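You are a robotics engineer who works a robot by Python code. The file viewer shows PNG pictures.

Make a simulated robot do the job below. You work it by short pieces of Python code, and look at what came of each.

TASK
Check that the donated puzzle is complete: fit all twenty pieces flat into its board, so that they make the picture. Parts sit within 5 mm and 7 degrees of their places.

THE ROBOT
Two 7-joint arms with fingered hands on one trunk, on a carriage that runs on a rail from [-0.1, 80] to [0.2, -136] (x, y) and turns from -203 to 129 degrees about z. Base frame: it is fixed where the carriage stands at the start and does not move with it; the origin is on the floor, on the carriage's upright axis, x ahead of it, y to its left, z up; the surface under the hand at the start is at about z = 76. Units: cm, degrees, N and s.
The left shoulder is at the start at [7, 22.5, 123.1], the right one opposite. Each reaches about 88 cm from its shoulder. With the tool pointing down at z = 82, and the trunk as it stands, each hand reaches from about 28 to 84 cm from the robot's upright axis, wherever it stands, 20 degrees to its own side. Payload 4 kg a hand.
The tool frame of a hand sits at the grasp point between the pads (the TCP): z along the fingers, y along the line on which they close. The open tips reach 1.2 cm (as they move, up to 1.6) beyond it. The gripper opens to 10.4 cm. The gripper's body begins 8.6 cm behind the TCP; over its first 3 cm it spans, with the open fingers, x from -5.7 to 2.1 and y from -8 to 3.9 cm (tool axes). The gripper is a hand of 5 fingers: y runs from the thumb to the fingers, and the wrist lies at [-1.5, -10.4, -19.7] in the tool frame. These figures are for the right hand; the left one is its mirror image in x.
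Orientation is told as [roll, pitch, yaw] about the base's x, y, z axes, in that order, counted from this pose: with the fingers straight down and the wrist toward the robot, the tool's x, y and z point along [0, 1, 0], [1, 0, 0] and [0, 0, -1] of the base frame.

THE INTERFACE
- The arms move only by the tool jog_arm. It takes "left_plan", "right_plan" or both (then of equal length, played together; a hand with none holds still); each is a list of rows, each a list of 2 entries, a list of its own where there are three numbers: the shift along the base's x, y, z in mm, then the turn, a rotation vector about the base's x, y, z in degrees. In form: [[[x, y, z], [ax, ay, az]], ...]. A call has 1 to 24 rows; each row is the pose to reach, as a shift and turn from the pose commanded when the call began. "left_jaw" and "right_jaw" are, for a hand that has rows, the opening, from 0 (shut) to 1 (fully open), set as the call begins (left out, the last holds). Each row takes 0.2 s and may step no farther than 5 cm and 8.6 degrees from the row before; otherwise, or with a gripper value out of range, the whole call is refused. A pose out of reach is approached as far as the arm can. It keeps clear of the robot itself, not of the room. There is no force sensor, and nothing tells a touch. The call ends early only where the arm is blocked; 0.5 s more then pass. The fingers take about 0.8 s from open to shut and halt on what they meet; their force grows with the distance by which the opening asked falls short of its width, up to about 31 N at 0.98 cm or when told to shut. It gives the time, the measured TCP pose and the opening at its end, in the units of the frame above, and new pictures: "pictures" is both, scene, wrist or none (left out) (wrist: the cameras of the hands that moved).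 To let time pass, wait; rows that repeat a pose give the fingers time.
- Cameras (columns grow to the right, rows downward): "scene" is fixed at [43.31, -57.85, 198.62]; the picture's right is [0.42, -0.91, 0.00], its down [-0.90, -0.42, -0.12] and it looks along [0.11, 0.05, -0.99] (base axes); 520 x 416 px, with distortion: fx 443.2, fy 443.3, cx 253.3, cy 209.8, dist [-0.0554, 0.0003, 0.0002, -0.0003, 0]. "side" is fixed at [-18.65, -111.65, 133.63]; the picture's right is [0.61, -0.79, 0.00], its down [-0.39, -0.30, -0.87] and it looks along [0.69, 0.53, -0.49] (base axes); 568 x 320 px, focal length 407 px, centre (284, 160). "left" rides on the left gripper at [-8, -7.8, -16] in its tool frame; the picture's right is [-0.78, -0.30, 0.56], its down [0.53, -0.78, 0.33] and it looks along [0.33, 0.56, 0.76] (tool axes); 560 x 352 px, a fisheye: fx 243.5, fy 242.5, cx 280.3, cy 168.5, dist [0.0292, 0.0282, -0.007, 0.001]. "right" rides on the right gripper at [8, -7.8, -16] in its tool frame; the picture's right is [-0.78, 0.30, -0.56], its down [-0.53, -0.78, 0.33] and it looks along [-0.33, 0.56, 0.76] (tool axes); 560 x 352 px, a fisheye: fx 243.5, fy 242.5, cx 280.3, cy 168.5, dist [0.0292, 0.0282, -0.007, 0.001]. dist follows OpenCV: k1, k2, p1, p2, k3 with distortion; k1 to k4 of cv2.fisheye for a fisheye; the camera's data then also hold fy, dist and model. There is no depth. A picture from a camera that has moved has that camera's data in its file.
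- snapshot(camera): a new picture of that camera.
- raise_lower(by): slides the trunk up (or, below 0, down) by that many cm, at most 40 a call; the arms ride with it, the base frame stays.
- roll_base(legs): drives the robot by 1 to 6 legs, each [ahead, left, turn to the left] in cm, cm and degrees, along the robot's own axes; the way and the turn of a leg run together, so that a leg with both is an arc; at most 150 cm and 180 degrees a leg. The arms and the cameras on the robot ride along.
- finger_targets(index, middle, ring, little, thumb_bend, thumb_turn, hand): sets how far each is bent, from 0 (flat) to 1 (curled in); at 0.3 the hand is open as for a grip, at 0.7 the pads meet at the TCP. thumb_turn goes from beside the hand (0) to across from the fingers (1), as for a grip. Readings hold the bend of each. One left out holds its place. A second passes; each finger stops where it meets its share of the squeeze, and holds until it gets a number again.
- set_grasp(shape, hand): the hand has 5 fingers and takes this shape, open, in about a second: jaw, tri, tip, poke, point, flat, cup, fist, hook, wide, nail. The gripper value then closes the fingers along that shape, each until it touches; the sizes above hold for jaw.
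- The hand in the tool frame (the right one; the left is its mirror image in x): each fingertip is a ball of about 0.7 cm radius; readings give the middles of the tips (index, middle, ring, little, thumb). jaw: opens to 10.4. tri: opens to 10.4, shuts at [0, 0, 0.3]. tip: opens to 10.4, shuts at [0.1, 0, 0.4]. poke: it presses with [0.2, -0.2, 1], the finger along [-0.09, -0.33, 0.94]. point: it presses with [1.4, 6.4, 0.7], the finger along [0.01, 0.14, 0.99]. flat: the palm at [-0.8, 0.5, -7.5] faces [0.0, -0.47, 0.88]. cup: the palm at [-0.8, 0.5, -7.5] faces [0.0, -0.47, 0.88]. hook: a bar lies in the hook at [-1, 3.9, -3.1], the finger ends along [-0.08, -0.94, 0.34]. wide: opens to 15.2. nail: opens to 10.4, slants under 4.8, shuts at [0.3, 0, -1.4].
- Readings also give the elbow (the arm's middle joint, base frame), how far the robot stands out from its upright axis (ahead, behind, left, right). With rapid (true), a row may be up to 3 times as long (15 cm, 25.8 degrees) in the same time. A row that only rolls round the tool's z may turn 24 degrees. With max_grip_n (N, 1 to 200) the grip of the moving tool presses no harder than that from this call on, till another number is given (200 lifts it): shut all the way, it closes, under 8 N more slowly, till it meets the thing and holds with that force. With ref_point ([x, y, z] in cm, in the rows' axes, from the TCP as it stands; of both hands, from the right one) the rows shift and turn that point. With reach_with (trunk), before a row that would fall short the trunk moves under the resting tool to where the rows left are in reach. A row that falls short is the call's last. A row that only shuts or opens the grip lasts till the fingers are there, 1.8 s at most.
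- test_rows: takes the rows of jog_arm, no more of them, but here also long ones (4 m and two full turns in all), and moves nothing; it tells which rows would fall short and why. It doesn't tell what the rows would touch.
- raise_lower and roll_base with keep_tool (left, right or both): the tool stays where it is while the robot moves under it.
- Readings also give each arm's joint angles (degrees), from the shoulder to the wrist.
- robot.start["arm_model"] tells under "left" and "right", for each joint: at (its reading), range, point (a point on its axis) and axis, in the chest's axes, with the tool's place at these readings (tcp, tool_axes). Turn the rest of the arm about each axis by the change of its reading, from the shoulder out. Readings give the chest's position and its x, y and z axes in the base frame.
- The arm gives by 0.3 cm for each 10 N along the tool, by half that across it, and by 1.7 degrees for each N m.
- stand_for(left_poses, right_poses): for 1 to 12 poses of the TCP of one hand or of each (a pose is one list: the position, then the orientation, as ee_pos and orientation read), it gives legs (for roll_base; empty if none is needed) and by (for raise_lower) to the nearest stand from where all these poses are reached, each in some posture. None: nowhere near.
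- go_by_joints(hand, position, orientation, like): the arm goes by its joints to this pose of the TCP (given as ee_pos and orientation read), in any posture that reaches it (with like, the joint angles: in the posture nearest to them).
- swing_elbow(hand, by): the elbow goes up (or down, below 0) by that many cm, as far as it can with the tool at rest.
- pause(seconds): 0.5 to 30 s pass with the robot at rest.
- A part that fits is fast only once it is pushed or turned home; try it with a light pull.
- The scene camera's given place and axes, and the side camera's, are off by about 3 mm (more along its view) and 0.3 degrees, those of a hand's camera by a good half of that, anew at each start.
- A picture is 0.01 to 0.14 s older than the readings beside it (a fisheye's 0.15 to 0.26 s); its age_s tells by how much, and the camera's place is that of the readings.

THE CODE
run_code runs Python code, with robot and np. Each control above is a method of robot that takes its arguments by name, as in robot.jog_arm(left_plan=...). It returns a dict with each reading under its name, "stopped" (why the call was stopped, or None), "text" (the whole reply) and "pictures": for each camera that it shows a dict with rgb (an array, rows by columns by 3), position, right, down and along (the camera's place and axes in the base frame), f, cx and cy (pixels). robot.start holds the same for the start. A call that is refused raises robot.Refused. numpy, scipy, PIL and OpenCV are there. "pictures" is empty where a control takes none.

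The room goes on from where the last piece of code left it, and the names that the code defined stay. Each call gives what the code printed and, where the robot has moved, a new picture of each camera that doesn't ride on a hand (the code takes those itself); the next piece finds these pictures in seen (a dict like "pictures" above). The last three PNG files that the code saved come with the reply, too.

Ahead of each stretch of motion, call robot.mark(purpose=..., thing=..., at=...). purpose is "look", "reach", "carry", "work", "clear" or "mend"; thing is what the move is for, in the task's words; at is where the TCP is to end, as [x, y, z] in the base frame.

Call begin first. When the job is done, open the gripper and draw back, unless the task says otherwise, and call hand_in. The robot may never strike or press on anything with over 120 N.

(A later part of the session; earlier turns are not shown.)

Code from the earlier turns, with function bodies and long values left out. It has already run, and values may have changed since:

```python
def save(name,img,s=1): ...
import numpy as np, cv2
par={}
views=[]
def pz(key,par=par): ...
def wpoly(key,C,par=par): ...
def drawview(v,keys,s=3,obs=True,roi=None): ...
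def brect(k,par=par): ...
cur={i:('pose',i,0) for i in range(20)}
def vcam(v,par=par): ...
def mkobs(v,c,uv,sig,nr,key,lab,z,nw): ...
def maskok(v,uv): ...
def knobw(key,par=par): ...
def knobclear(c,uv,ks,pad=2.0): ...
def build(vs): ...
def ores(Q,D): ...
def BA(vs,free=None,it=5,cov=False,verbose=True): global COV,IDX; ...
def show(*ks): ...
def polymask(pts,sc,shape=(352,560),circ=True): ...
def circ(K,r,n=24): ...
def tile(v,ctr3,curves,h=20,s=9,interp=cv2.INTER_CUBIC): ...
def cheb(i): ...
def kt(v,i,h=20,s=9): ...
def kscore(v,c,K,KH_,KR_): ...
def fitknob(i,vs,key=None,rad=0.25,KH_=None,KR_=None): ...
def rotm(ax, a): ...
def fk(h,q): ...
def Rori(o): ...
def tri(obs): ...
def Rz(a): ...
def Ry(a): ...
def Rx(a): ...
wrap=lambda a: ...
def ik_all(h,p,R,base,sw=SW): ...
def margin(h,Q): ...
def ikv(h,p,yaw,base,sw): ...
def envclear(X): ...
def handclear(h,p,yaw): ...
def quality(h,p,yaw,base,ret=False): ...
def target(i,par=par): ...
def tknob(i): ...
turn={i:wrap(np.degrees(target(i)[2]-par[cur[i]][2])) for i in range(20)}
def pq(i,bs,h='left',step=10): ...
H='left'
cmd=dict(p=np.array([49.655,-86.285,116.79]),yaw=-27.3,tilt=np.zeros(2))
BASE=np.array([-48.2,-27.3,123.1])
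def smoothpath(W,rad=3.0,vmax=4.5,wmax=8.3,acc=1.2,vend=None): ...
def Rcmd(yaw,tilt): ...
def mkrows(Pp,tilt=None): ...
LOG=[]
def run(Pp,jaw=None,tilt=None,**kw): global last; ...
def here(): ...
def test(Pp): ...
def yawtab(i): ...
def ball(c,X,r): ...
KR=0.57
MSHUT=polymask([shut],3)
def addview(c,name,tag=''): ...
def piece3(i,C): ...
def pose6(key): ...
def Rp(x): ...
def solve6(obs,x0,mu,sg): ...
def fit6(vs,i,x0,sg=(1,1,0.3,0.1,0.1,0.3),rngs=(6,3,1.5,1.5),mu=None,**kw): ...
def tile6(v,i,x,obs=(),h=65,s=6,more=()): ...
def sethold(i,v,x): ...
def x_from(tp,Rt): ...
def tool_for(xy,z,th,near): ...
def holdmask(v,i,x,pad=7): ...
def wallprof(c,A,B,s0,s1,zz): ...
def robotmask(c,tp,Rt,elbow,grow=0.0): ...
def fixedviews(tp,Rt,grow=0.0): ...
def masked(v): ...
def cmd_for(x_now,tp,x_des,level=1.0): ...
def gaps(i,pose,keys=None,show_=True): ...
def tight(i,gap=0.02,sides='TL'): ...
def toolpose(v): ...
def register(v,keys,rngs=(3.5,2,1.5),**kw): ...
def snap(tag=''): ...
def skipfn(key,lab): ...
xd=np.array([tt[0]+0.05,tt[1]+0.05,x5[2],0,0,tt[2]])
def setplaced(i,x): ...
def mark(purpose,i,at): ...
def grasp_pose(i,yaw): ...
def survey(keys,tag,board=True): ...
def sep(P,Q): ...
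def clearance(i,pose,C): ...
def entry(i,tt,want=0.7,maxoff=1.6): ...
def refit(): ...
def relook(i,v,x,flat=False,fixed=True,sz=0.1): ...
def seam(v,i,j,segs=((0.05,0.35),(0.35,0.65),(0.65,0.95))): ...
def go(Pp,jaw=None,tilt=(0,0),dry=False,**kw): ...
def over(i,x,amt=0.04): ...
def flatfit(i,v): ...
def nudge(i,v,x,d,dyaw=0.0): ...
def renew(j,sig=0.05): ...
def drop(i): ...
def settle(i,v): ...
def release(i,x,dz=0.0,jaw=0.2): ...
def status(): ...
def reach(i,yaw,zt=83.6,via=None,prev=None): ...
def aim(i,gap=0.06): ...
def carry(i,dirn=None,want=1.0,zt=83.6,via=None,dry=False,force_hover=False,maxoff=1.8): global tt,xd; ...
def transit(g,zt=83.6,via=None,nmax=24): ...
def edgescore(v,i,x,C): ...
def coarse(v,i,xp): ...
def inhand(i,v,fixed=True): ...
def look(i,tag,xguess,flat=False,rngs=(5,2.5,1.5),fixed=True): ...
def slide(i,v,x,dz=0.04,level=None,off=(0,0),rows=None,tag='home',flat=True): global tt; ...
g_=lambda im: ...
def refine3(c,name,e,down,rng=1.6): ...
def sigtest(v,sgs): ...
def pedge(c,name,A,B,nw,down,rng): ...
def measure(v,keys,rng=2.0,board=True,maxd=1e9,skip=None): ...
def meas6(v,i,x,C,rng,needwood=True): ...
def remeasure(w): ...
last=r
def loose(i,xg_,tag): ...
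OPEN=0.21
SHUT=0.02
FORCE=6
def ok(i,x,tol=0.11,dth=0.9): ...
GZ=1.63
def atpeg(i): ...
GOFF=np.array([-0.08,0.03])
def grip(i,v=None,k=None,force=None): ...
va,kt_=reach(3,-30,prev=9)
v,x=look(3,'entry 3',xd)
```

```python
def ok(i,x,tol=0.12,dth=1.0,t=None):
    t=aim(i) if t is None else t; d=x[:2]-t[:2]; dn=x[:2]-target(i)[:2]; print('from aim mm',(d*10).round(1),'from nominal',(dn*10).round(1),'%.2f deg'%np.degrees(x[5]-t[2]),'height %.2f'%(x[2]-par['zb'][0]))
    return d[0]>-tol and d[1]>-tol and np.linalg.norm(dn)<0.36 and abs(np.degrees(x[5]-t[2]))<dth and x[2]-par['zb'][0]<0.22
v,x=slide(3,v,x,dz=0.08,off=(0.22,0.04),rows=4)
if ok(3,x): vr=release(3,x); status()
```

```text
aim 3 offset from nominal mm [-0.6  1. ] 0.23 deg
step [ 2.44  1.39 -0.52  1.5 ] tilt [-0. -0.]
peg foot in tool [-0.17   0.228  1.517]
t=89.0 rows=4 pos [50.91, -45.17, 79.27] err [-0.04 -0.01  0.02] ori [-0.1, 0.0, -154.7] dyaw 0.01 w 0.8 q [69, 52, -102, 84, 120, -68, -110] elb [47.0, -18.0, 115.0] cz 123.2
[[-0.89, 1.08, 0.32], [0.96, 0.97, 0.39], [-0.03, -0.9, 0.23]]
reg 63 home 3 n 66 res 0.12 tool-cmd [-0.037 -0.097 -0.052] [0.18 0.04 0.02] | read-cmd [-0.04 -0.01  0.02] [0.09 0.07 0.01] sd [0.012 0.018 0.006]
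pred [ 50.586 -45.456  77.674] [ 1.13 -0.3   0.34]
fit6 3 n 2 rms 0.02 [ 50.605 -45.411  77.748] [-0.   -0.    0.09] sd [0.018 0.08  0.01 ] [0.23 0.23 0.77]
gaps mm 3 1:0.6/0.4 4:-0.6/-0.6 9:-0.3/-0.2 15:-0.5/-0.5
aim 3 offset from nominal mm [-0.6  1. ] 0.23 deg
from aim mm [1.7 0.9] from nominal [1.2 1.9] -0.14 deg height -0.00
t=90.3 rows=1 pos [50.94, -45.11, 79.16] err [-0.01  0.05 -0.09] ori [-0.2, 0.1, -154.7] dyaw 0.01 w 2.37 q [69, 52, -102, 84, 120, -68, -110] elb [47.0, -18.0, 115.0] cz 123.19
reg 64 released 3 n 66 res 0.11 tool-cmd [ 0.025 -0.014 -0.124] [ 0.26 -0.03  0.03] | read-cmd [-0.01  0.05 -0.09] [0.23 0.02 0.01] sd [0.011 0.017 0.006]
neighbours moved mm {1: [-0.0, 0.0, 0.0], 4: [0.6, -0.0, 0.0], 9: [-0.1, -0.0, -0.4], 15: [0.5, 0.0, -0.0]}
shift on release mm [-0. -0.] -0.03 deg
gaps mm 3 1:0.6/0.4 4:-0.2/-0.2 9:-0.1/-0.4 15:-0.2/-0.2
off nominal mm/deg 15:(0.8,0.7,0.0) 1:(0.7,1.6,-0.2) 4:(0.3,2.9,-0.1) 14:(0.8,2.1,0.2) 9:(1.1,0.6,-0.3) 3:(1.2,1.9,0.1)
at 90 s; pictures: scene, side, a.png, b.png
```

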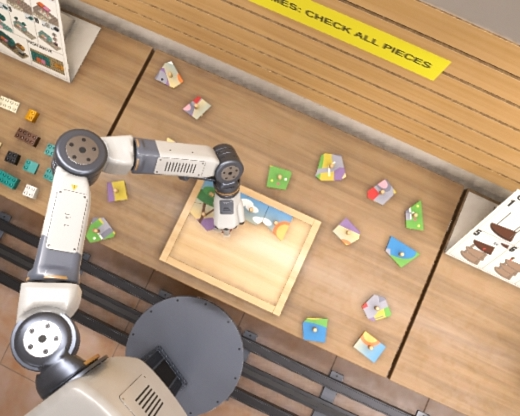

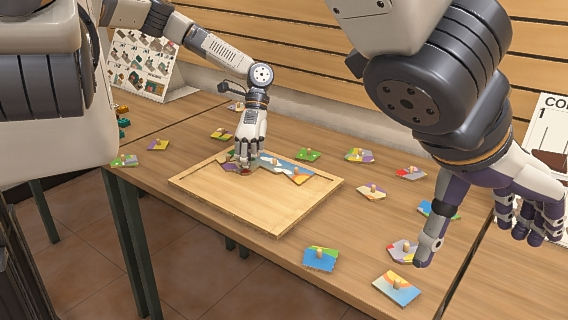

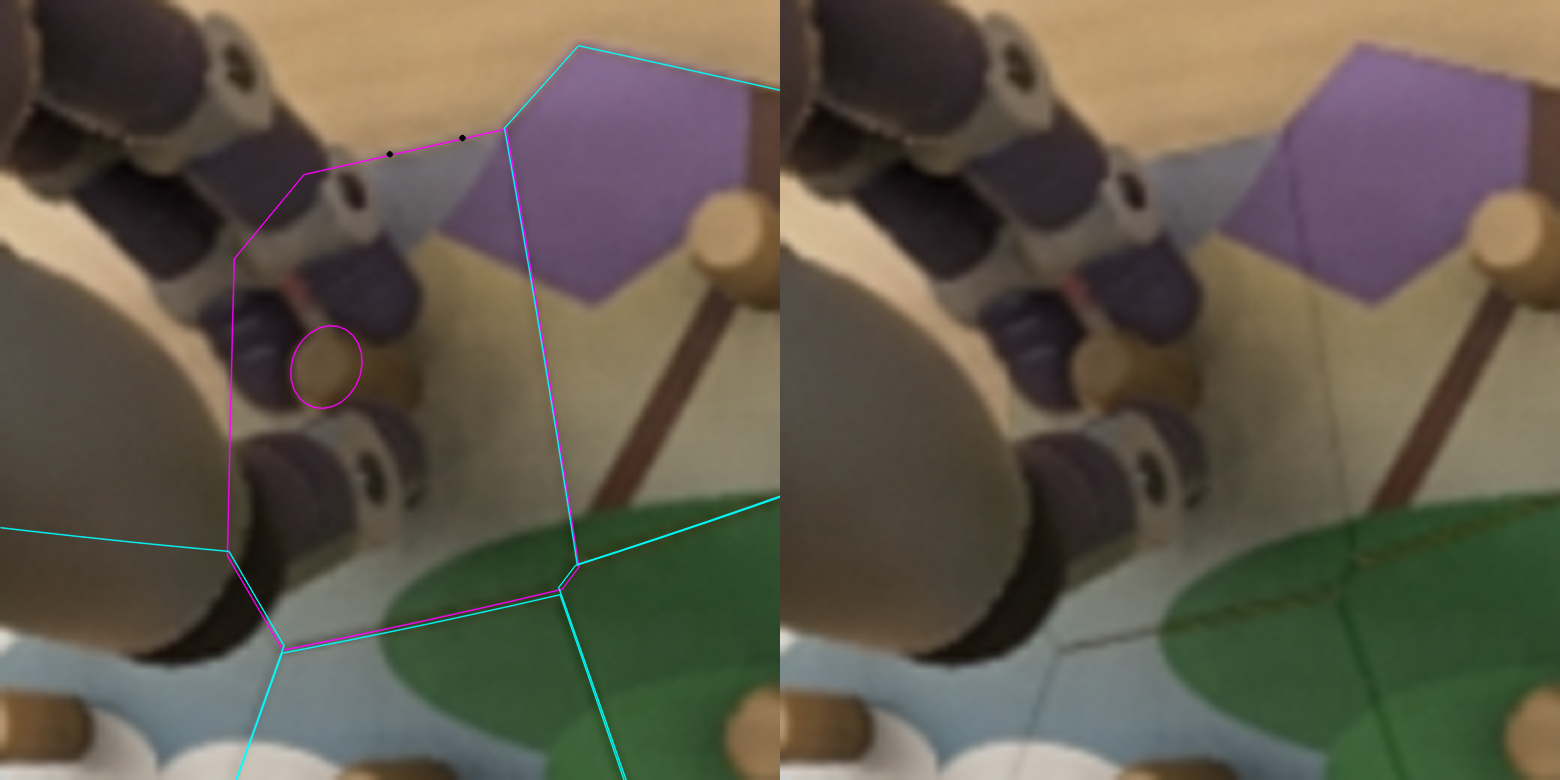

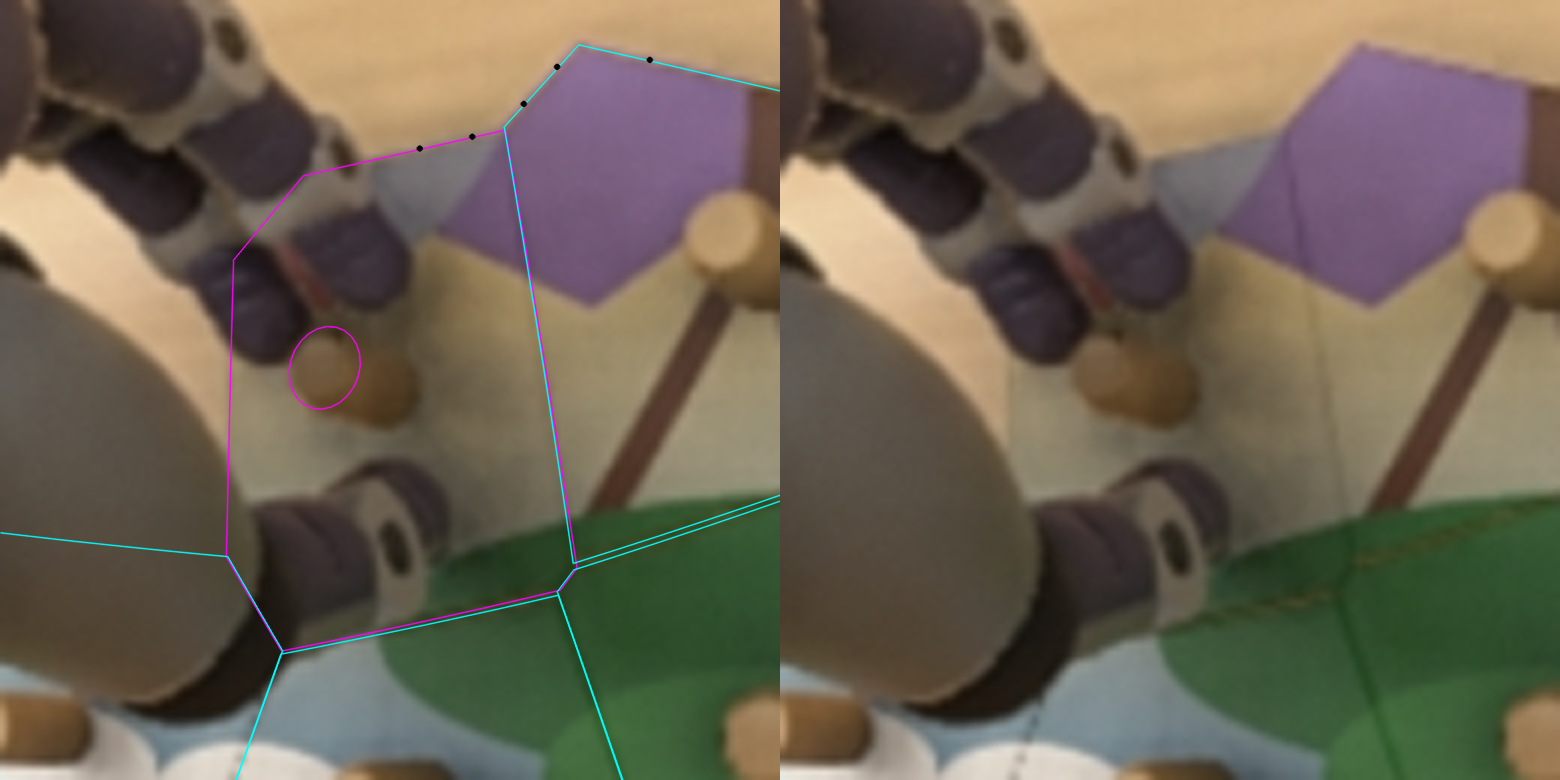

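```python
def trial(i,yaw,dirn=None,extra_=None):
    g=grasp_pose(i,yaw); h0=here(); t=tknob(i); y2=yaw+(turn[i] if dirn is None else dirn); zt=83.6
    def seg(a,b,n): return [np.array(a)+(np.array(b)-np.array(a))*s for s in np.linspace(0,1,n+1)[1:]]
    A=[*g[:2],zt,yaw]; B=[t[0]-0.8,t[1]-0.8,zt,y2]
    Pp=np.array([[h0[0],h0[1],zt,h0[3]]]+seg([h0[0],h0[1],zt,h0[3]],A,6)+[g,A]+seg(A,B,8)+[[B[0],B[1],79.4,y2],[t[0],t[1],79.3,y2]])
    rows,_=mkrows(Pp,(0,0)); print(i,yaw,'->',round(y2),'clear %.1f'%handclear(H,Pp[:,:3],Pp[:,3]).min(),robot.test_rows(**{H+'_plan':rows})['text'].split('\nleft fingertips')[0][:400])
for y_ in(-70,-60,-50,-40): trial(2,y_)
trial(2,50,turn[2]-360)
```

```text
2 -70 -> 38 clear 5.0 left hand would fall short: row 17, 18, 19 (row 17: joint 7 at its end (1 is at the shoulder); short by 0.7 cm and 51.0 degrees; another posture of the arm reaches the last pose; with reach_with the robot looks for a place from which the rows are in reach)
2 -60 -> 48 clear 4.9 left hand would fall short: row 16, 17, 18, 19 (row 16: joint 7 at its end (1 is at the shoulder); short by 0.9 cm and 67.0 degrees; another posture of the arm reaches the last pose; with reach_with the robot looks for a place from which the rows are in reach)
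2 -50 -> 58 clear 4.9 left hand would fall short: row 15, 16, 17, 18, 19 (row 15: joint 7 at its end (1 is at the shoulder); short by 1.2 cm and 83.0 degrees; another posture of the arm reaches the last pose; with reach_with the robot looks for a place from which the rows are in reach)
2 -40 -> 68 clear 5.1 left hand would fall short: row 14, 15, 16, 17, 18, 19 (row 14: joint 7 at its end (1 is at the shoulder); short by 1.4 cm and 100.0 degrees; another posture of the arm reaches the last pose; with reach_with the robot looks for a place from which the rows are in reach)
2 50 -> -202 clear 7.4 left hand would fall short: row 7, 10 (row 7: joint 4 at its end (1 is at the shoulder); short by 3.6 cm and 203.0 degrees; another posture of the arm reaches the last pose; with reach_with the robot looks for a place from which the rows are in reach)
at 90 s; pictures: scene, side
```

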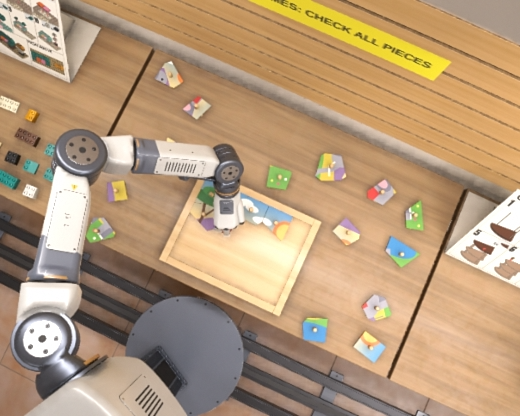

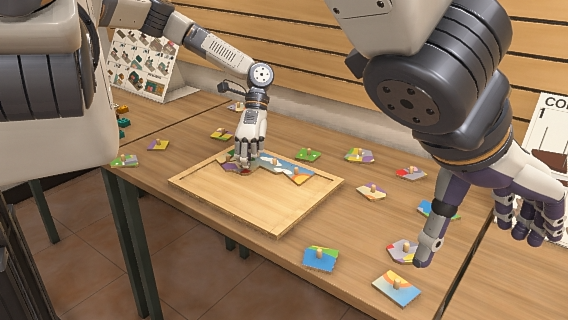

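```python
def table(p,yaw,sws=(10,25,40,55,70,85,100)):
    q,E,ok_=ikv(H,np.array([p],float),np.array([yaw],float),BASE[None],np.radians(sws)); print('pose',np.round(p,1),yaw,ok_[0])
    for s_,a,e in zip(sws,q[0],E[0]): print('   sw',s_,a.round().astype(int),e.round())
table(cmd['p'],cmd['yaw'],(40,55,70,85)); table(grasp_pose(2,-60)[:3],-60); table(tknob(2)+[0,0,1.8],48); table(grasp_pose(0,15)[:3],15); table(tknob(0)+[0,0,1.8],27)
```

```text
pose [ 51.  -45.2  79.2] -154.7105765605931 True
   sw 40 [  22   31  -18   84   71 -111 -106] [ 36. -22.  96.]
   sw 55 [  28   40  -33   84   82 -101 -103] [ 38. -19. 100.]
   sw 70 [  36   47  -50   84   93  -90 -103] [ 41. -17. 104.]
   sw 85 [  49   52  -72   84  104  -80 -104] [ 44. -17. 109.]
pose [ 76.4 -24.   78.6] -60 True
   sw 10 [ 37  34  25  39  45 -78 -79] [ 42. -22. 102.]
   sw 25 [ 35  39  12  39  59 -74 -76] [ 41. -20. 103.]
   sw 40 [ 34  44  -2  39  72 -69 -73] [ 41. -18. 104.]
   sw 55 [ 36  48 -17  39  86 -64 -72] [ 41. -16. 105.]
   sw 70 [ 39  53 -34  39 100 -59 -73] [ 42. -15. 107.]
   sw 85 [ 45  56 -53  39 115 -54 -74] [ 42. -14. 110.]
   sw 100 [ 53  58 -74  39 132 -50 -78] [ 43. -14. 112.]
pose [ 50.2 -51.4  79.3] 48 True
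   sw 10 [  10    5  -25  103  -31 -114   88] [ 24. -33.  90.]
   sw 25 [  16   14  -36  103  -17 -118  100] [ 29. -30.  92.]
   sw 40 [  24   23  -49  103   -1 -120  114] [ 34. -27.  94.]
   sw 55 [  34   29  -63  103   15 -119  127] [ 39. -26.  98.]
   sw 70 [  47   33  -79  103   29 -114  140] [ 44. -26. 103.]
   sw 85 [  61   34  -97  103   42 -107  150] [ 47. -28. 108.]
   sw 100 [  74   31 -113  103   53  -98  159] [ 49. -31. 114.]
pose [ 81.6 -13.   78.6] 15 True
   sw 10 [ 32  33  27  46   8 -53   2] [ 40. -22. 100.]
   sw 25 [ 30  38  15  46  17 -52   9] [ 40. -19. 101.]
   sw 40 [ 29  44   2  46  26 -49  17] [ 39. -17. 103.]
   sw 55 [ 30  49 -13  46  35 -46  24] [ 40. -15. 104.]
   sw 70 [ 33  54 -29  46  44 -42  30] [ 40. -13. 107.]
   sw 85 [ 40  59 -49  46  54 -38  36] [ 41. -12. 109.]
   sw 100 [ 49  62 -71  46  63 -33  42] [ 42. -12. 112.]
pose [ 50.5 -58.   79.3] 27 True
   sw 10 [  12    3  -30  100  -29 -103   75] [ 25. -35.  90.]
   sw 25 [  19   12  -41  100  -17 -108   87] [ 30. -32.  92.]
   sw 40 [  27   19  -54  100   -4 -110   99] [ 35. -30.  95.]
   sw 55 [  38   25  -68  100   10 -110  112] [ 40. -29.  99.]
   sw 70 [  50   28  -83  100   23 -106  124] [ 44. -30. 103.]
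   sw 85 [  63   28  -99  100   35 -100  134] [ 47. -32. 109.]
   sw 100 [  74   24 -114  100   45  -93  143] [ 49. -34. 114.]
at 90 s; pictures: none, as the robot has not moved
```

```python
def trial(i,yaw,dirn=None,mid=None,then=None):
    g=grasp_pose(i,yaw); h0=here(); t=tknob(i); y2=yaw+(turn[i] if dirn is None else dirn); zt=83.6
    def seg(a,b,n): return [np.array(a)+(np.array(b)-np.array(a))*s for s in np.linspace(0,1,n+1)[1:]]
    A=np.array([*g[:2],zt,yaw]); B=np.array([t[0]-0.8,t[1]-0.8,zt,y2]); f=mid or (.5,.5); Mi=A+(B-A)*[f[0],f[0],0,f[1]]
    Pp=[[h0[0],h0[1],zt,h0[3]]]+seg([h0[0],h0[1],zt,h0[3]],A,4)+[g,A]+seg(A,Mi,4)+seg(Mi,B,4)+[[t[0],t[1],79.3,y2]]
    if then is not None:
        g2=grasp_pose(*then); t2=tknob(then[0]); Pp+=[B]+seg(B,[*g2[:2],zt,g2[3]],2)+[g2]+seg([*g2[:2],zt,g2[3]],[t2[0],t2[1],zt,g2[3]+turn[then[0]]],3)+[[t2[0],t2[1],79.3,g2[3]+turn[then[0]]]]
    Pp=np.array(Pp); rows=[[[float(a) for a in (p[:3]-cmd['p'])*10],[0,0,float(p[3]-cmd['yaw'])]] for p in Pp]
    print(i,yaw,'->',round(y2),mid,'clear %.1f'%handclear(H,Pp[:,:3],Pp[:,3]).min(),robot.test_rows(**{H+'_plan':rows})['text'].split('\nleft fingertips')[0][:200])
for m in(None,(.3,.6),(.2,.7),(.1,.6)):
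    trial(2,-60,mid=m); trial(2,-70,mid=m)
trial(2,50,turn[2]-360)
```

```text
2 -60 -> 48 None clear 4.9 every row is in reach
2 -70 -> 38 None clear 5.0 every row is in reach
2 -60 -> 48 (0.3, 0.6) clear 4.9 every row is in reach
2 -70 -> 38 (0.3, 0.6) clear 5.0 every row is in reach
2 -60 -> 48 (0.2, 0.7) clear 4.9 every row is in reach
2 -70 -> 38 (0.2, 0.7) clear 5.0 every row is in reach
2 -60 -> 48 (0.1, 0.6) clear 4.9 every row is in reach
2 -70 -> 38 (0.1, 0.6) clear 5.0 every row is in reach
2 50 -> -202 None clear 7.4 every row is in reach
at 90 s; pictures: scene, side
```

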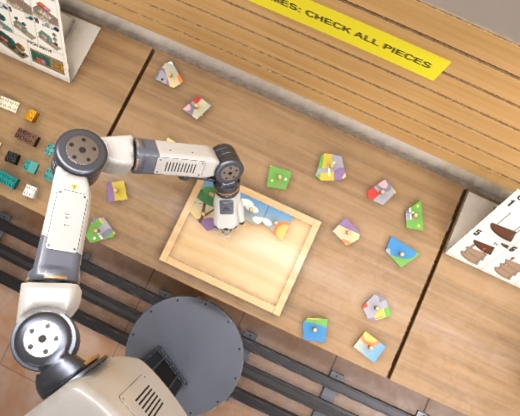

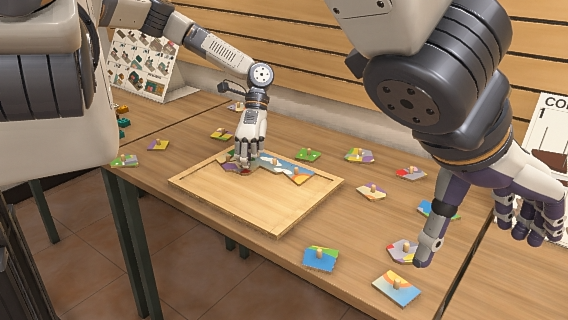

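```python
def mkrows(Pp,tilt=None):
    tilt=cmd['tilt'] if tilt is None else np.array(tilt,float); rows=[]; Ri=Rcmd(cmd['yaw'],cmd['tilt']).inv()
    for j,p in enumerate(Pp):
        t=cmd['tilt']+(tilt-cmd['tilt'])*(j+1)/len(Pp); rv=np.degrees((Rcmd(p[3],t)*Ri).as_rotvec()); a=np.linalg.norm(rv)
        if abs(rv[2]-(p[3]-cmd['yaw']))>90: rv=rv/a*(a-360)
        rows.append([[round(float(a),3) for a in (p[:3]-cmd['p'])*10],[round(float(a),3) for a in rv]])
    return rows,tilt
bias=np.array([0.03,0.0,-0.13])
va,kt_=reach(2,-62,prev=3)
```

```text
rows 16 clear 4.9 max turn 8.2 every row is in reach
t=94.2 rows=16 pos [76.53, -24.07, 78.33] err [ 0.11 -0.06 -0.15] ori [0.0, 0.2, -61.9] dyaw 0.10 w 2.2 q [57, 58, -84, 36, 140, -50, -83] elb [44.0, -15.0, 113.0] cz 122.88
reg 65 around 2 n 34 res 0.11 tool-cmd [ 0.069 -0.001 -0.229] [ 0.08  0.22 -0.33] | read-cmd [ 0.11 -0.06 -0.15] [0.18 0.09 0.1 ] sd [0.019 0.019 0.013]
peg shift [-0.07  0.01] peg foot in tool [-0.167 -0.023  1.531] tips [[-0.91, 1.8, 0.43], [0.93, 1.77, 0.36], [0.01, -1.91, 0.26]]
board moved? [0.004 0.008] 0.019 deg sd [0.0096 0.0099 0.0007]
N 2658 robust chi 0.53 sc60:8/0.08px le62:62/0.08px le64:68/0.07px le65:34/0.07px si66:22/0.11px sc67:18/0.09px
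zt 76.731 zr 77.515 zb 77.757 g 0.055 HW [23.923 31.931] bin [24.104 32.148] cam [ 0.0215 -0.0595 -0.4509 -0.0016 -0.0024 -0.001 ]
gaps mm 3 1:0.7/0.5 4:-0.0/-0.2 9:0.5/0.1 15:0.1/0.1
off nominal mm/deg 15:(0.7,0.5,0.0) 1:(0.6,1.5,-0.1) 4:(0.5,2.5,-0.3) 14:(0.7,2.1,0.2) 9:(1.1,0.5,-0.2) 3:(1.2,1.4,0.2) 
reg 65 around 2 n 34 res 0.07 tool-cmd [ 0.059 -0.003 -0.232] [ 0.09  0.22 -0.31] | read-cmd [ 0.11 -0.06 -0.15] [0.18 0.09 0.1 ] sd [0.019 0.019 0.013]
peg foot in tool [-0.16 -0.02  1.52]
at 94 s; pictures: scene, side, a.png
```

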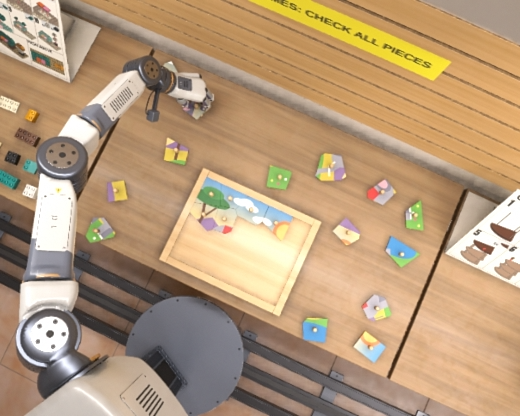

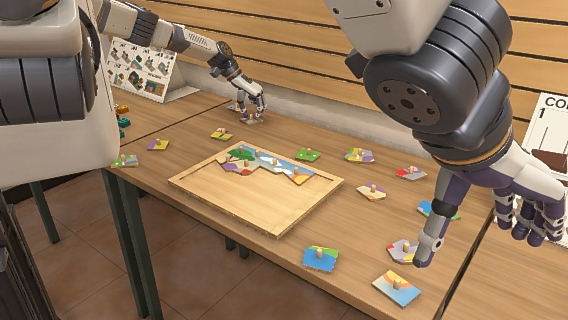

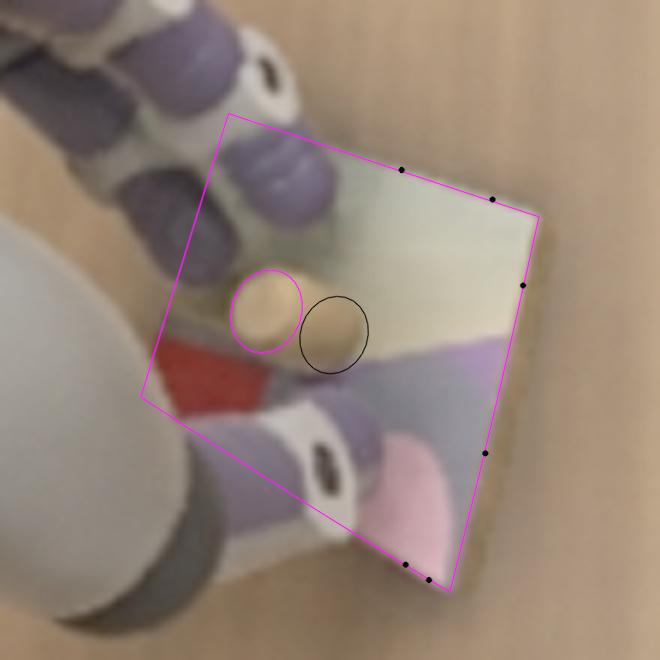

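```python
import inspect
print(here(), cmd, bias)
```

```text
[ 76.42482485 -24.01284627  78.48104451 -62.        ] {'p': array([ 76.42482485, -24.01284627,  78.48104451]), 'yaw': -61.99999999999999, 'tilt': array([0., 0.])} [ 0.03  0.   -0.13]
at 94 s; pictures: none, as the robot has not moved
```

```python
vg,xg=grip(2,va,kt_); carry(2,want=0.85,maxoff=2.6); v,x=look(2,'entry 2',xd)
```

```text
correct [-0.1   0.01  0.11]
t=94.8 rows=1 pos [76.3, -24.06, 78.52] err [-0.02 -0.05 -0.08] ori [-0.1, 0.2, -61.8] dyaw 0.20 w 2.2 q [57, 59, -85, 38, 140, -50, -82] elb [44.0, -14.0, 113.0] cz 122.88
t=96.1 rows=1 pos [76.29, -24.08, 78.5] err [-0.03 -0.07 -0.1 ] ori [-0.2, 0.2, -62.0] dyaw 0.00 w 0.5 q [57, 59, -85, 38, 140, -50, -82] elb [44.0, -14.0, 113.0] cz 122.88
[[-0.87, 0.8, 0.36], [0.86, 1.02, 0.45], [-0.04, -0.95, 0.27]] [0.69, 0.68, 0.98, 0.99, 0.68, 1.0]
reg 68 grip 2 n 28 res 0.09 tool-cmd [-0.059  0.025 -0.174] [0.1  0.25 0.18] | read-cmd [-0.03 -0.07 -0.1 ] [0.08 0.27 0.  ] sd [0.02  0.02  0.013]
fit6 2 n 6 rms 0.05 [ 76.4   -24.254  76.736] [   0.01    0.09 -104.26] sd [0.014 0.011 0.019] [0.43 0.44 0.27]
moved by [ 0.05 -0.09  0.  ] [0.  0.1 3. ]
peg foot in tool [0.018 0.214 1.693]
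aim 2 offset from nominal mm [0.6 1.3] 0.00 deg
gaps mm 2 3:1.1/1.3 4:1.0/0.7
entry offset [-0.85 -0.85] clearance 0.87
low [ 49.21 -52.33  79.83  42.44]
rows 18 clear 5.0 max turn 7.9 every row is in reach
t=100.3 rows=18 pos [49.14, -52.3, 79.93] err [-0.07  0.03  0.1 ] ori [-0.2, -0.3, 42.3] dyaw -0.14 w 0.1 q [56, 34, -91, 106, 35, -110, 144] elb [47.0, -27.0, 106.0] cz 123.09
reg 69 entry 2 n 78 res 0.14 tool-cmd [-0.069  0.049  0.004] [-0.07 -0.16 -0.06] | read-cmd [-0.07  0.03  0.1 ] [ 0.05 -0.36 -0.14] sd [0.012 0.011 0.005]
pred [ 49.375 -52.064  78.141] [ 0.11 -0.21 -0.06]
Traceback (most recent call last):
  File "code25", line 42, in fit6
    obs=sum([meas6(v,i,x,C,rng if v['name']=='left' else min(rng,2),**kw) for v in vs],[]); x,cv_,rs=solve6(obs,x,mu,np.array(sg))
                                                                                                     ~~~~~~^^^^^^^^^^^^^^^^^^^^^^^
  File "code25", line 38, in solve6
    s=least_squares(f,x0,x_scale=[1,1,1,.2,.2,.2]); return s.x,np.linalg.inv(s.jac.T@s.jac),rs(s.x)*sig
  File "code25", line 37, in f
    r=rs(x); return np.r_[np.sign(r)*2*np.sqrt(np.log1p((r/2)**2)),(x-mu)/sg]
  File "code25", line 35, in rs
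    R=Rp(x); o=(O-x[:3])@R; r=D@R; L=o[:,:2]-r[:,:2]*(o[:,2]/r[:,2])[:,None]; return (((L*N).sum(1)-d)/sc-b)/sig
                ~^~~~~~
ValueError: operands could not be broadcast together with shapes (0,) (3,)
at 100 s; pictures: scene, side, b.png
```

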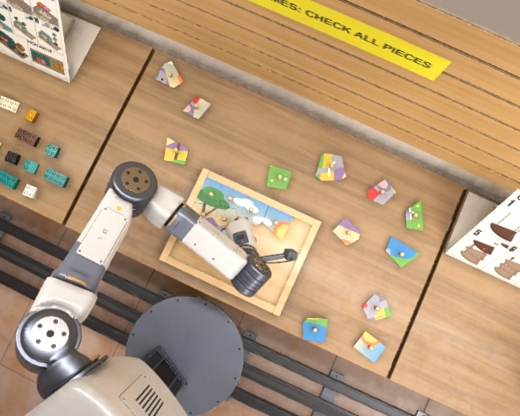

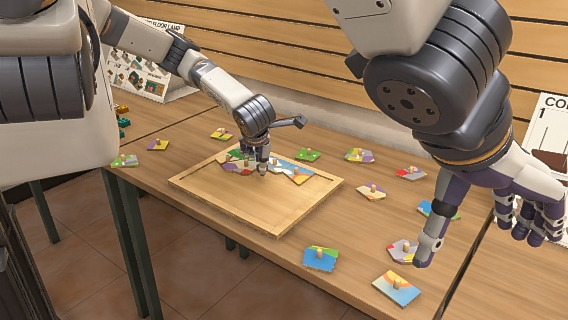

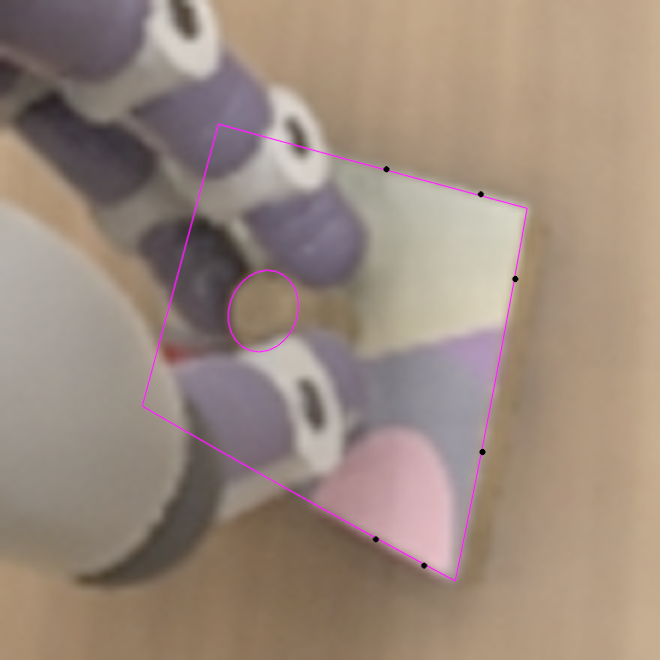

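```python
print(last['left_fingertips'],last['left_bend'])
v=views[-1] if views[-1]['name']=='left' else [w for w in views if w['name']=='left'][-1]
print(v['id'],v['tag'] if 'tag' in v else '', v.keys())
r=robot.snapshot(camera='left'); from PIL import Image
im=r['pictures']['left']['rgb']; Image.fromarray(im).resize((1120,704),Image.LANCZOS).save('a.png')
```

```text
[[-0.87, 0.8, 0.36], [0.93, 0.82, 0.39], [2.5, -0.72, -5.53], [3.59, -0.75, -6.14], [0.04, -0.87, 0.34]] [0.69, 0.69, 0.95, 0.96, 0.7, 1.0]
69 entry 2 dict_keys(['c', 'name', 'id', 'obs', 'tag', 'tcp', 'ori', 'cmd', 'ctilt', 'tips', 'time', 'q', 'mask', 'tp', 'Rt', 'err', 'rerr'])
at 100 s; pictures: a.png
```

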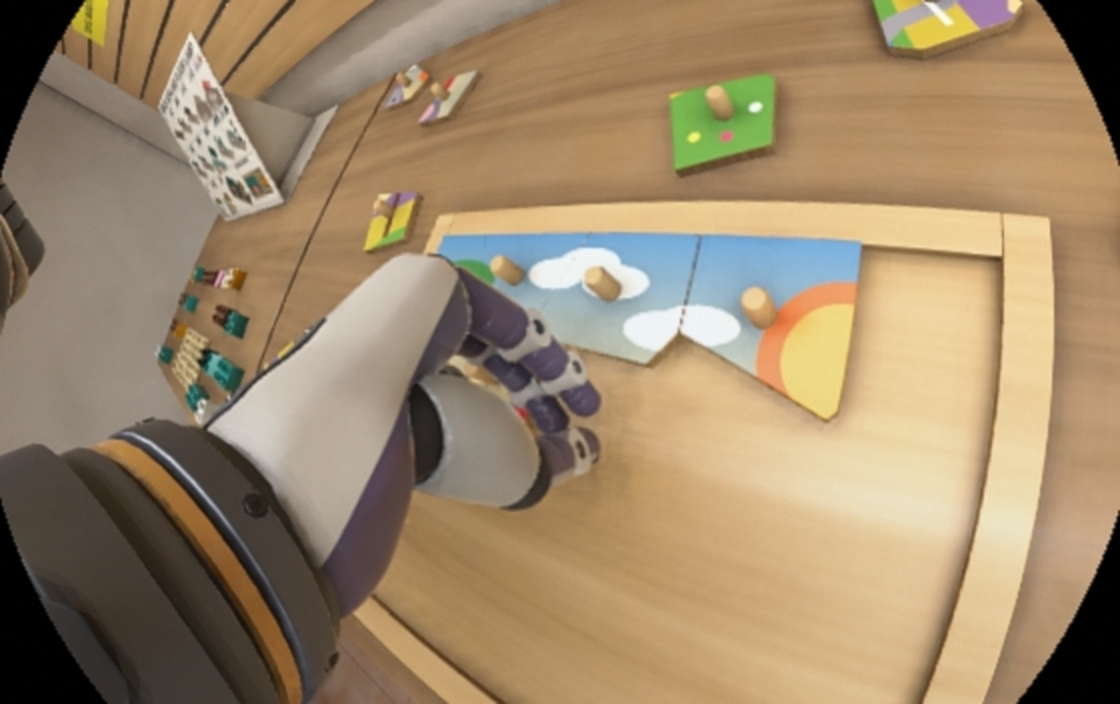

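```python
for w in views:
    if w['name']=='left' and any(w['tag'].startswith(s) for s in('grip','entry','regrip','home')): print(w['id'],w['tag'],'t%.0f'%w['time'],np.array(w['tips'])[[0,1,4]].tolist(),np.round(w['tcp'],2),np.round(w['ori'],1))
print(par[cur[2]],np.degrees(par[cur[2]][2]))
tp,Rt=np.array(last[H+'_ee_pos']),Rori(last[H+'_orientation']); fv=fixedviews(tp,Rt,0.3)
x0=pose6(cur[2]); save('a.png',np.hstack([tile6(w,2,x0,[],30,12) for w in fv]))
```

```text
7 grip 15 t10 [[-0.87, 1.8, 0.38], [0.76, 1.05, 0.35], [-0.02, -1.73, 0.26]] [ 46.02 -81.52  77.97] [  0.    0.  -50.2]
8 grip 15 b t10 [[-0.87, 1.8, 0.38], [0.76, 1.05, 0.35], [-0.02, -1.73, 0.26]] [ 46.02 -81.52  77.97] [  0.    0.  -50.2]
9 grip 15 c t12 [[-0.99, 0.6, 0.38], [0.88, 0.61, 0.37], [-0.01, -1.11, 0.29]] [ 45.83 -81.45  78.24] [  0.1   0.1 -50.2]
14 home 15 t17 [[-0.96, 0.58, 0.4], [0.82, 0.64, 0.45], [-0.01, -1.11, 0.29]] [ 55.2  -39.03  79.18] [  1.4  -2.  -43.8]
19 grip 1 t22 [[-0.79, 0.56, 0.24], [0.91, 0.69, 0.45], [-0.03, -1.36, 0.32]] [ 70.88 -12.99  78.16] [ 0.  -0.3  9.7]
20 entry 1 t28 [[-0.88, 0.62, 0.41], [0.84, 0.6, 0.46], [-0.04, -1.2, 0.28]] [ 55.53 -45.07  79.32] [   0.3    0.  -146.6]
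21 home 1 t29 [[-0.88, 0.62, 0.41], [0.78, 0.48, 0.31], [-0.04, -1.32, 0.26]] [ 56.27 -44.35  79.26] [   0.    -0.1 -150.8]
26 grip 4 t37 [[-0.86, 1.09, 0.42], [0.76, 0.84, 0.37], [0.01, -0.84, 0.35]] [ 79.83 -50.49  78.39] [-0.1 -0.3  0. ]
27 entry 4 t42 [[-0.86, 0.93, 0.46], [1.02, 0.74, 0.43], [0.03, -0.74, 0.38]] [ 55.58 -51.55  79.48] [   0.1   -0.1 -170.2]
28 home 4 t43 [[-0.79, 1.02, 0.38], [0.91, 0.74, 0.41], [0.06, -0.9, 0.25]] [ 56.29 -50.69  79.23] [   1.    -1.  -163.8]
34 grip 14 t50 [[-0.92, 0.96, 0.46], [0.84, 0.62, 0.29], [0.09, -1.3, 0.24]] [ 49.12 -25.68  78.39] [  0.   -0.2 -80.1]
35 entry 14 t53 [[-0.97, 1.06, 0.48], [0.88, 0.2, 0.12], [0.06, -0.71, 0.18]] [ 54.61 -59.72  79.68] [  -0.1   -0.1 -147.5]
37 home 14 t55 [[-1.04, 0.92, 0.56], [1.01, 0.13, 0.18], [0.07, -0.44, 0.05]] [ 55.79 -58.08  79.8 ] [   1.     1.2 -128.5]
45 grip 14 t62 [[-0.81, 0.9, 0.4], [0.89, 0.98, 0.41], [0.04, -1.0, 0.32]] [ 53.87 -59.61  79.41] [   0.     0.3 -125.8]
47 home 14 t64 [[-0.85, 0.79, 0.35], [0.81, 0.92, 0.36], [0.04, -1.0, 0.32]] [ 55.54 -58.15  79.49] [   0.     0.3 -126.7]
53 grip 9 t72 [[-0.9, 0.66, 0.38], [0.9, 0.76, 0.4], [0.03, -1.17, 0.27]] [ 57.66 -12.69  78.31] [ -0.1   0.1 -60. ]
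54 entry 9 t75 [[-0.9, 0.66, 0.38], [0.9, 0.76, 0.4], [0.03, -1.17, 0.27]] [ 48.91 -39.9   79.39] [   0.     0.2 -119.9]
55 home 9 t76 [[-0.9, 0.66, 0.38], [0.9, 0.76, 0.4], [0.03, -1.17, 0.27]] [ 49.49 -39.59  79.56] [  -0.2    0.1 -118.5]
61 grip 3 t83 [[-0.76, 1.0, 0.44], [0.86, 0.96, 0.29], [0.07, -0.99, 0.22]] [ 72.67 -37.19  78.21] [  0.    0.1 -30.3]
62 entry 3 t88 [[-0.86, 0.96, 0.3], [0.96, 0.97, 0.39], [-0.08, -1.04, 0.32]] [ 48.52 -46.65  79.78] [  -0.2   -0.2 -156.4]
63 home 3 t89 [[-0.89, 1.08, 0.32], [0.96, 0.97, 0.39], [-0.03, -0.9, 0.23]] [ 50.91 -45.17  79.27] [  -0.1    0.  -154.7]
68 grip 2 t96 [[-0.87, 0.8, 0.36], [0.86, 1.02, 0.45], [-0.04, -0.95, 0.27]] [ 76.29 -24.08  78.5 ] [ -0.2   0.2 -62. ]
69 entry 2 t100 [[-0.87, 0.8, 0.36], [0.93, 0.82, 0.39], [0.04, -0.87, 0.34]] [ 49.14 -52.3   79.93] [-0.2 -0.3 42.3]
[ 76.35154879 -24.16852322  -1.8728169 ] -107.30450395131841
at 100 s; pictures: a.png
```

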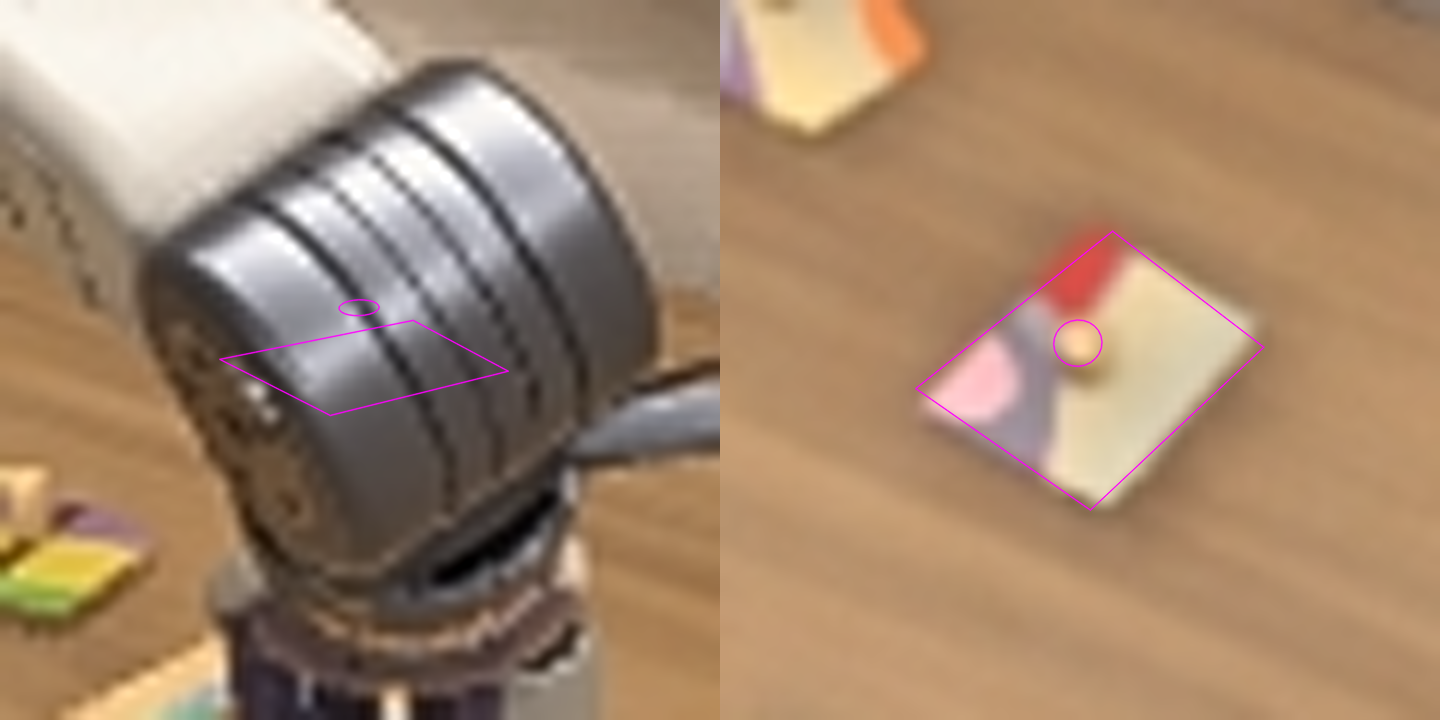

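```python
V={w['id']:w for w in views}
ims=[]
for k in(53,54,61,62,68,69):
    w=V[k]; c=w['tp']+w['Rt']@np.array([0,0.1,0.5]); im=tile(w,c,[],28,8); cv2.putText(im,w['tag'],(5,20),0,0.7,(0,0,0),2); ims.append(g_(im))
save('a.png',np.vstack([np.hstack(ims[0::2]),np.hstack(ims[1::2])]))
print(OPEN,SHUT,FORCE,GZ,GOFF,KR, globals().get('KH'))
for l in LOG[-22:]: print(np.round(l[0],1),l[1].round(2),round(l[2],1),l[3].round(2))
```

```text
0.21 0.02 6 1.63 [-0.08  0.03] 0.57 1.8
61.2 [ 53.84 -59.47  79.41] -125.5 [ 0.02 -0.15  0.01]
62.5 [ 53.84 -59.47  79.41] -125.5 [ 0.03 -0.14  0.  ]
63.6 [ 55.4  -58.18  79.52] -126.7 [ 0.1  -0.1  -0.09]
64.1 [ 55.54 -58.15  79.39] -126.5 [ 0.  -0.   0.1]
64.6 [ 55.74 -58.15  79.27] -126.5 [-0.12 -0.1   0.1 ]
65.9 [ 55.74 -58.15  79.27] -126.5 [ 0.   -0.21  0.05]
69.8 [ 57.39 -12.93  78.31] -60.0 [-0.05  0.06 -0.06]
70.2 [ 57.47 -12.84  78.51] -60.0 [ 0.18  0.16 -0.2 ]
71.7 [ 57.47 -12.84  78.51] -60.0 [ 0.19  0.15 -0.2 ]
75.0 [ 48.78 -40.19  79.55] -120.0 [ 0.13  0.29 -0.16]
75.9 [ 49.42 -39.62  79.63] -118.2 [ 0.07  0.03 -0.07]
76.4 [ 49.48 -39.45  79.53] -117.2 [-0.02  0.   -0.03]
77.7 [ 49.48 -39.45  79.53] -117.2 [ 0.06  0.04 -0.02]
81.4 [ 72.65 -37.28  78.52] -30.0 [ 0.02  0.06 -0.32]
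82.9 [ 72.65 -37.28  78.52] -30.0 [ 0.02  0.09 -0.31]
87.7 [ 48.51 -46.55  79.77] -156.2 [ 0.01 -0.1   0.01]
89.0 [ 50.95 -45.16  79.25] -154.7 [-0.04 -0.01  0.02]
90.3 [ 50.95 -45.16  79.25] -154.7 [-0.01  0.05 -0.09]
94.2 [ 76.42 -24.01  78.48] -62.0 [ 0.11 -0.06 -0.15]
94.8 [ 76.32 -24.01  78.6 ] -62.0 [-0.02 -0.05 -0.08]
96.1 [ 76.32 -24.01  78.6 ] -62.0 [-0.03 -0.07 -0.1 ]
100.3 [ 49.21 -52.33  79.83] 42.4 [-0.07  0.03  0.1 ]
at 100 s; pictures: a.png
```

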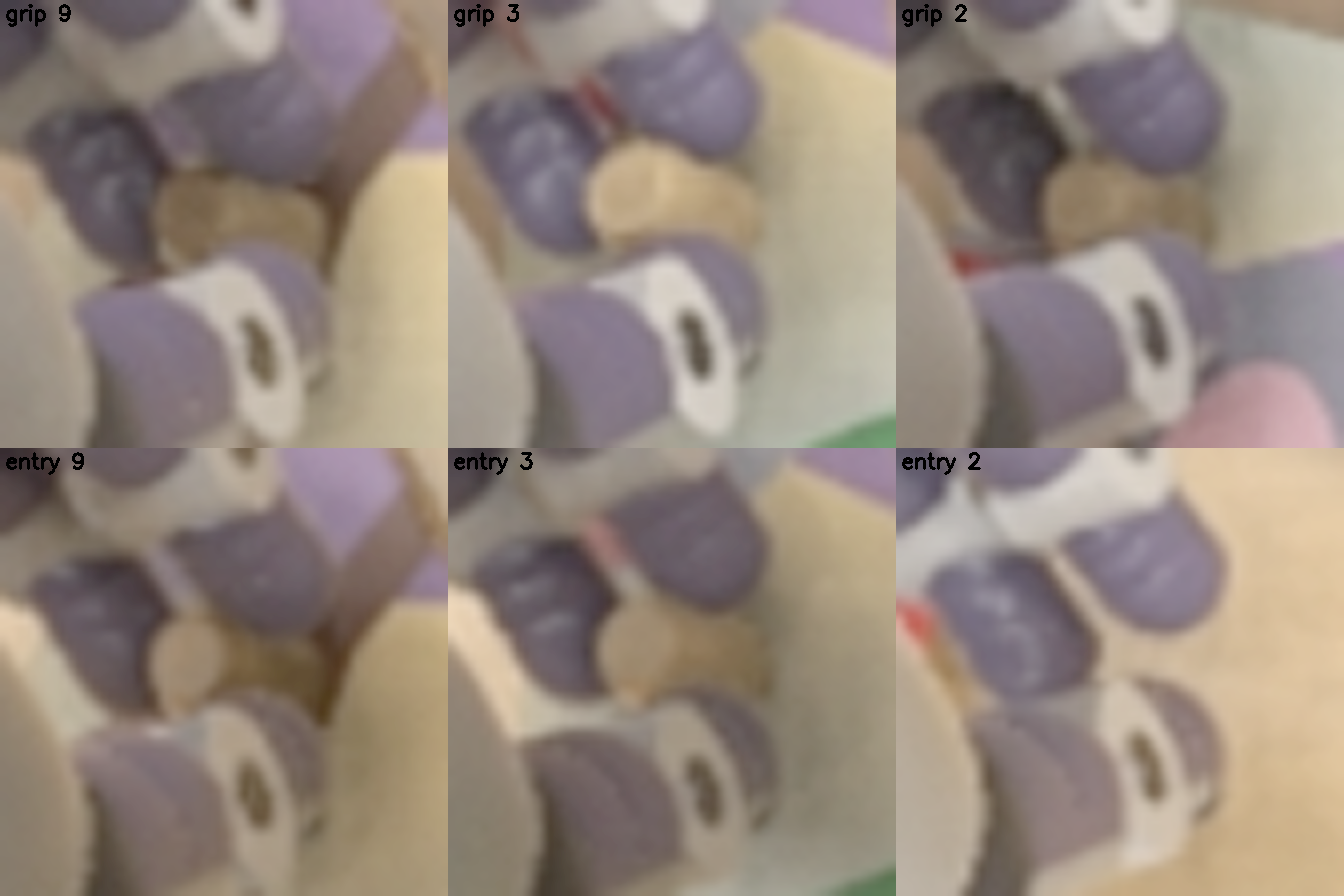

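```python
import linecache,re
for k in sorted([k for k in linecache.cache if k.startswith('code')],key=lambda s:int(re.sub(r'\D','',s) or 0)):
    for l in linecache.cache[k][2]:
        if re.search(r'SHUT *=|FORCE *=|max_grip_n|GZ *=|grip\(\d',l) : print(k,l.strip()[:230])
for k in(9,19,26,34,45,53,61,68):
    w=V[k]; print(w['tag'],'tool z above piece top %.2f'%(w['tp'][2]-(par['zb'][0] if k==45 else par['zt'][0])))
```

```text
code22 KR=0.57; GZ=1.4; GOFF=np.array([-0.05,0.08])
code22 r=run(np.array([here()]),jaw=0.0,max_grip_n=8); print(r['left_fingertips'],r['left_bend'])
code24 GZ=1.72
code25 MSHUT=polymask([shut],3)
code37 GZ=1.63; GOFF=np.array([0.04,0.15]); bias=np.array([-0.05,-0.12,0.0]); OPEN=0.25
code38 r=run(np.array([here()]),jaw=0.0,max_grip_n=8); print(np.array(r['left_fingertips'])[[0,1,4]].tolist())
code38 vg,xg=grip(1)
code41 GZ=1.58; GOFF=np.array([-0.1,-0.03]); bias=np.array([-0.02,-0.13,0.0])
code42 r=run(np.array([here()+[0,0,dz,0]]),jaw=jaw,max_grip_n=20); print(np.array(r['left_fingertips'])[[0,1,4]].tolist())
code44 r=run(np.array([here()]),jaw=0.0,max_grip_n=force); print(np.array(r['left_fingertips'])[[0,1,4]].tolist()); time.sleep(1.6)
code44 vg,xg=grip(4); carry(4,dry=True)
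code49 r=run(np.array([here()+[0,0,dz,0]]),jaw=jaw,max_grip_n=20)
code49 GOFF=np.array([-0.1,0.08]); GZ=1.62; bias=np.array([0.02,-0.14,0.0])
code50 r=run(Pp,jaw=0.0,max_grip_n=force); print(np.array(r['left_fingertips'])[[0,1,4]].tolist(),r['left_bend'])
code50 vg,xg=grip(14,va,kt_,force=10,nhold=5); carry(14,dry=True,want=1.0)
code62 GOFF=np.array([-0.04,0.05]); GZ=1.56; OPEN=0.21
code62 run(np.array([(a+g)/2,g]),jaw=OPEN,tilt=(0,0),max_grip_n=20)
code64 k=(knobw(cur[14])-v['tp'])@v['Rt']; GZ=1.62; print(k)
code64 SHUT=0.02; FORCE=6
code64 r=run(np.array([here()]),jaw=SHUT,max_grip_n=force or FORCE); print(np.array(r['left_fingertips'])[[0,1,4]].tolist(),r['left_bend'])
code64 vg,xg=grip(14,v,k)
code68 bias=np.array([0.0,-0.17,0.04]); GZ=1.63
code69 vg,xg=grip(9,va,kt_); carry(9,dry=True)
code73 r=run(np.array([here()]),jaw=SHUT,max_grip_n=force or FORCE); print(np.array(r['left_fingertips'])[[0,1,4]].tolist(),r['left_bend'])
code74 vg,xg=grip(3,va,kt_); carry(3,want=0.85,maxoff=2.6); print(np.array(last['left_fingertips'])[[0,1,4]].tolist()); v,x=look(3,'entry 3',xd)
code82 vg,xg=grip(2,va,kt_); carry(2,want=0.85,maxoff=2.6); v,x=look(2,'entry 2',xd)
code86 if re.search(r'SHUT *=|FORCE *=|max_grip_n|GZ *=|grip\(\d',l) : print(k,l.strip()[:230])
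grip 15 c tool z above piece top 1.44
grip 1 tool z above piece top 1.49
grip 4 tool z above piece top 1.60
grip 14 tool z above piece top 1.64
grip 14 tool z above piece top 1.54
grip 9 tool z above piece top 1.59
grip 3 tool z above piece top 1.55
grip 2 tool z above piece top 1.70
at 100 s; pictures: none, as the robot has not moved
```

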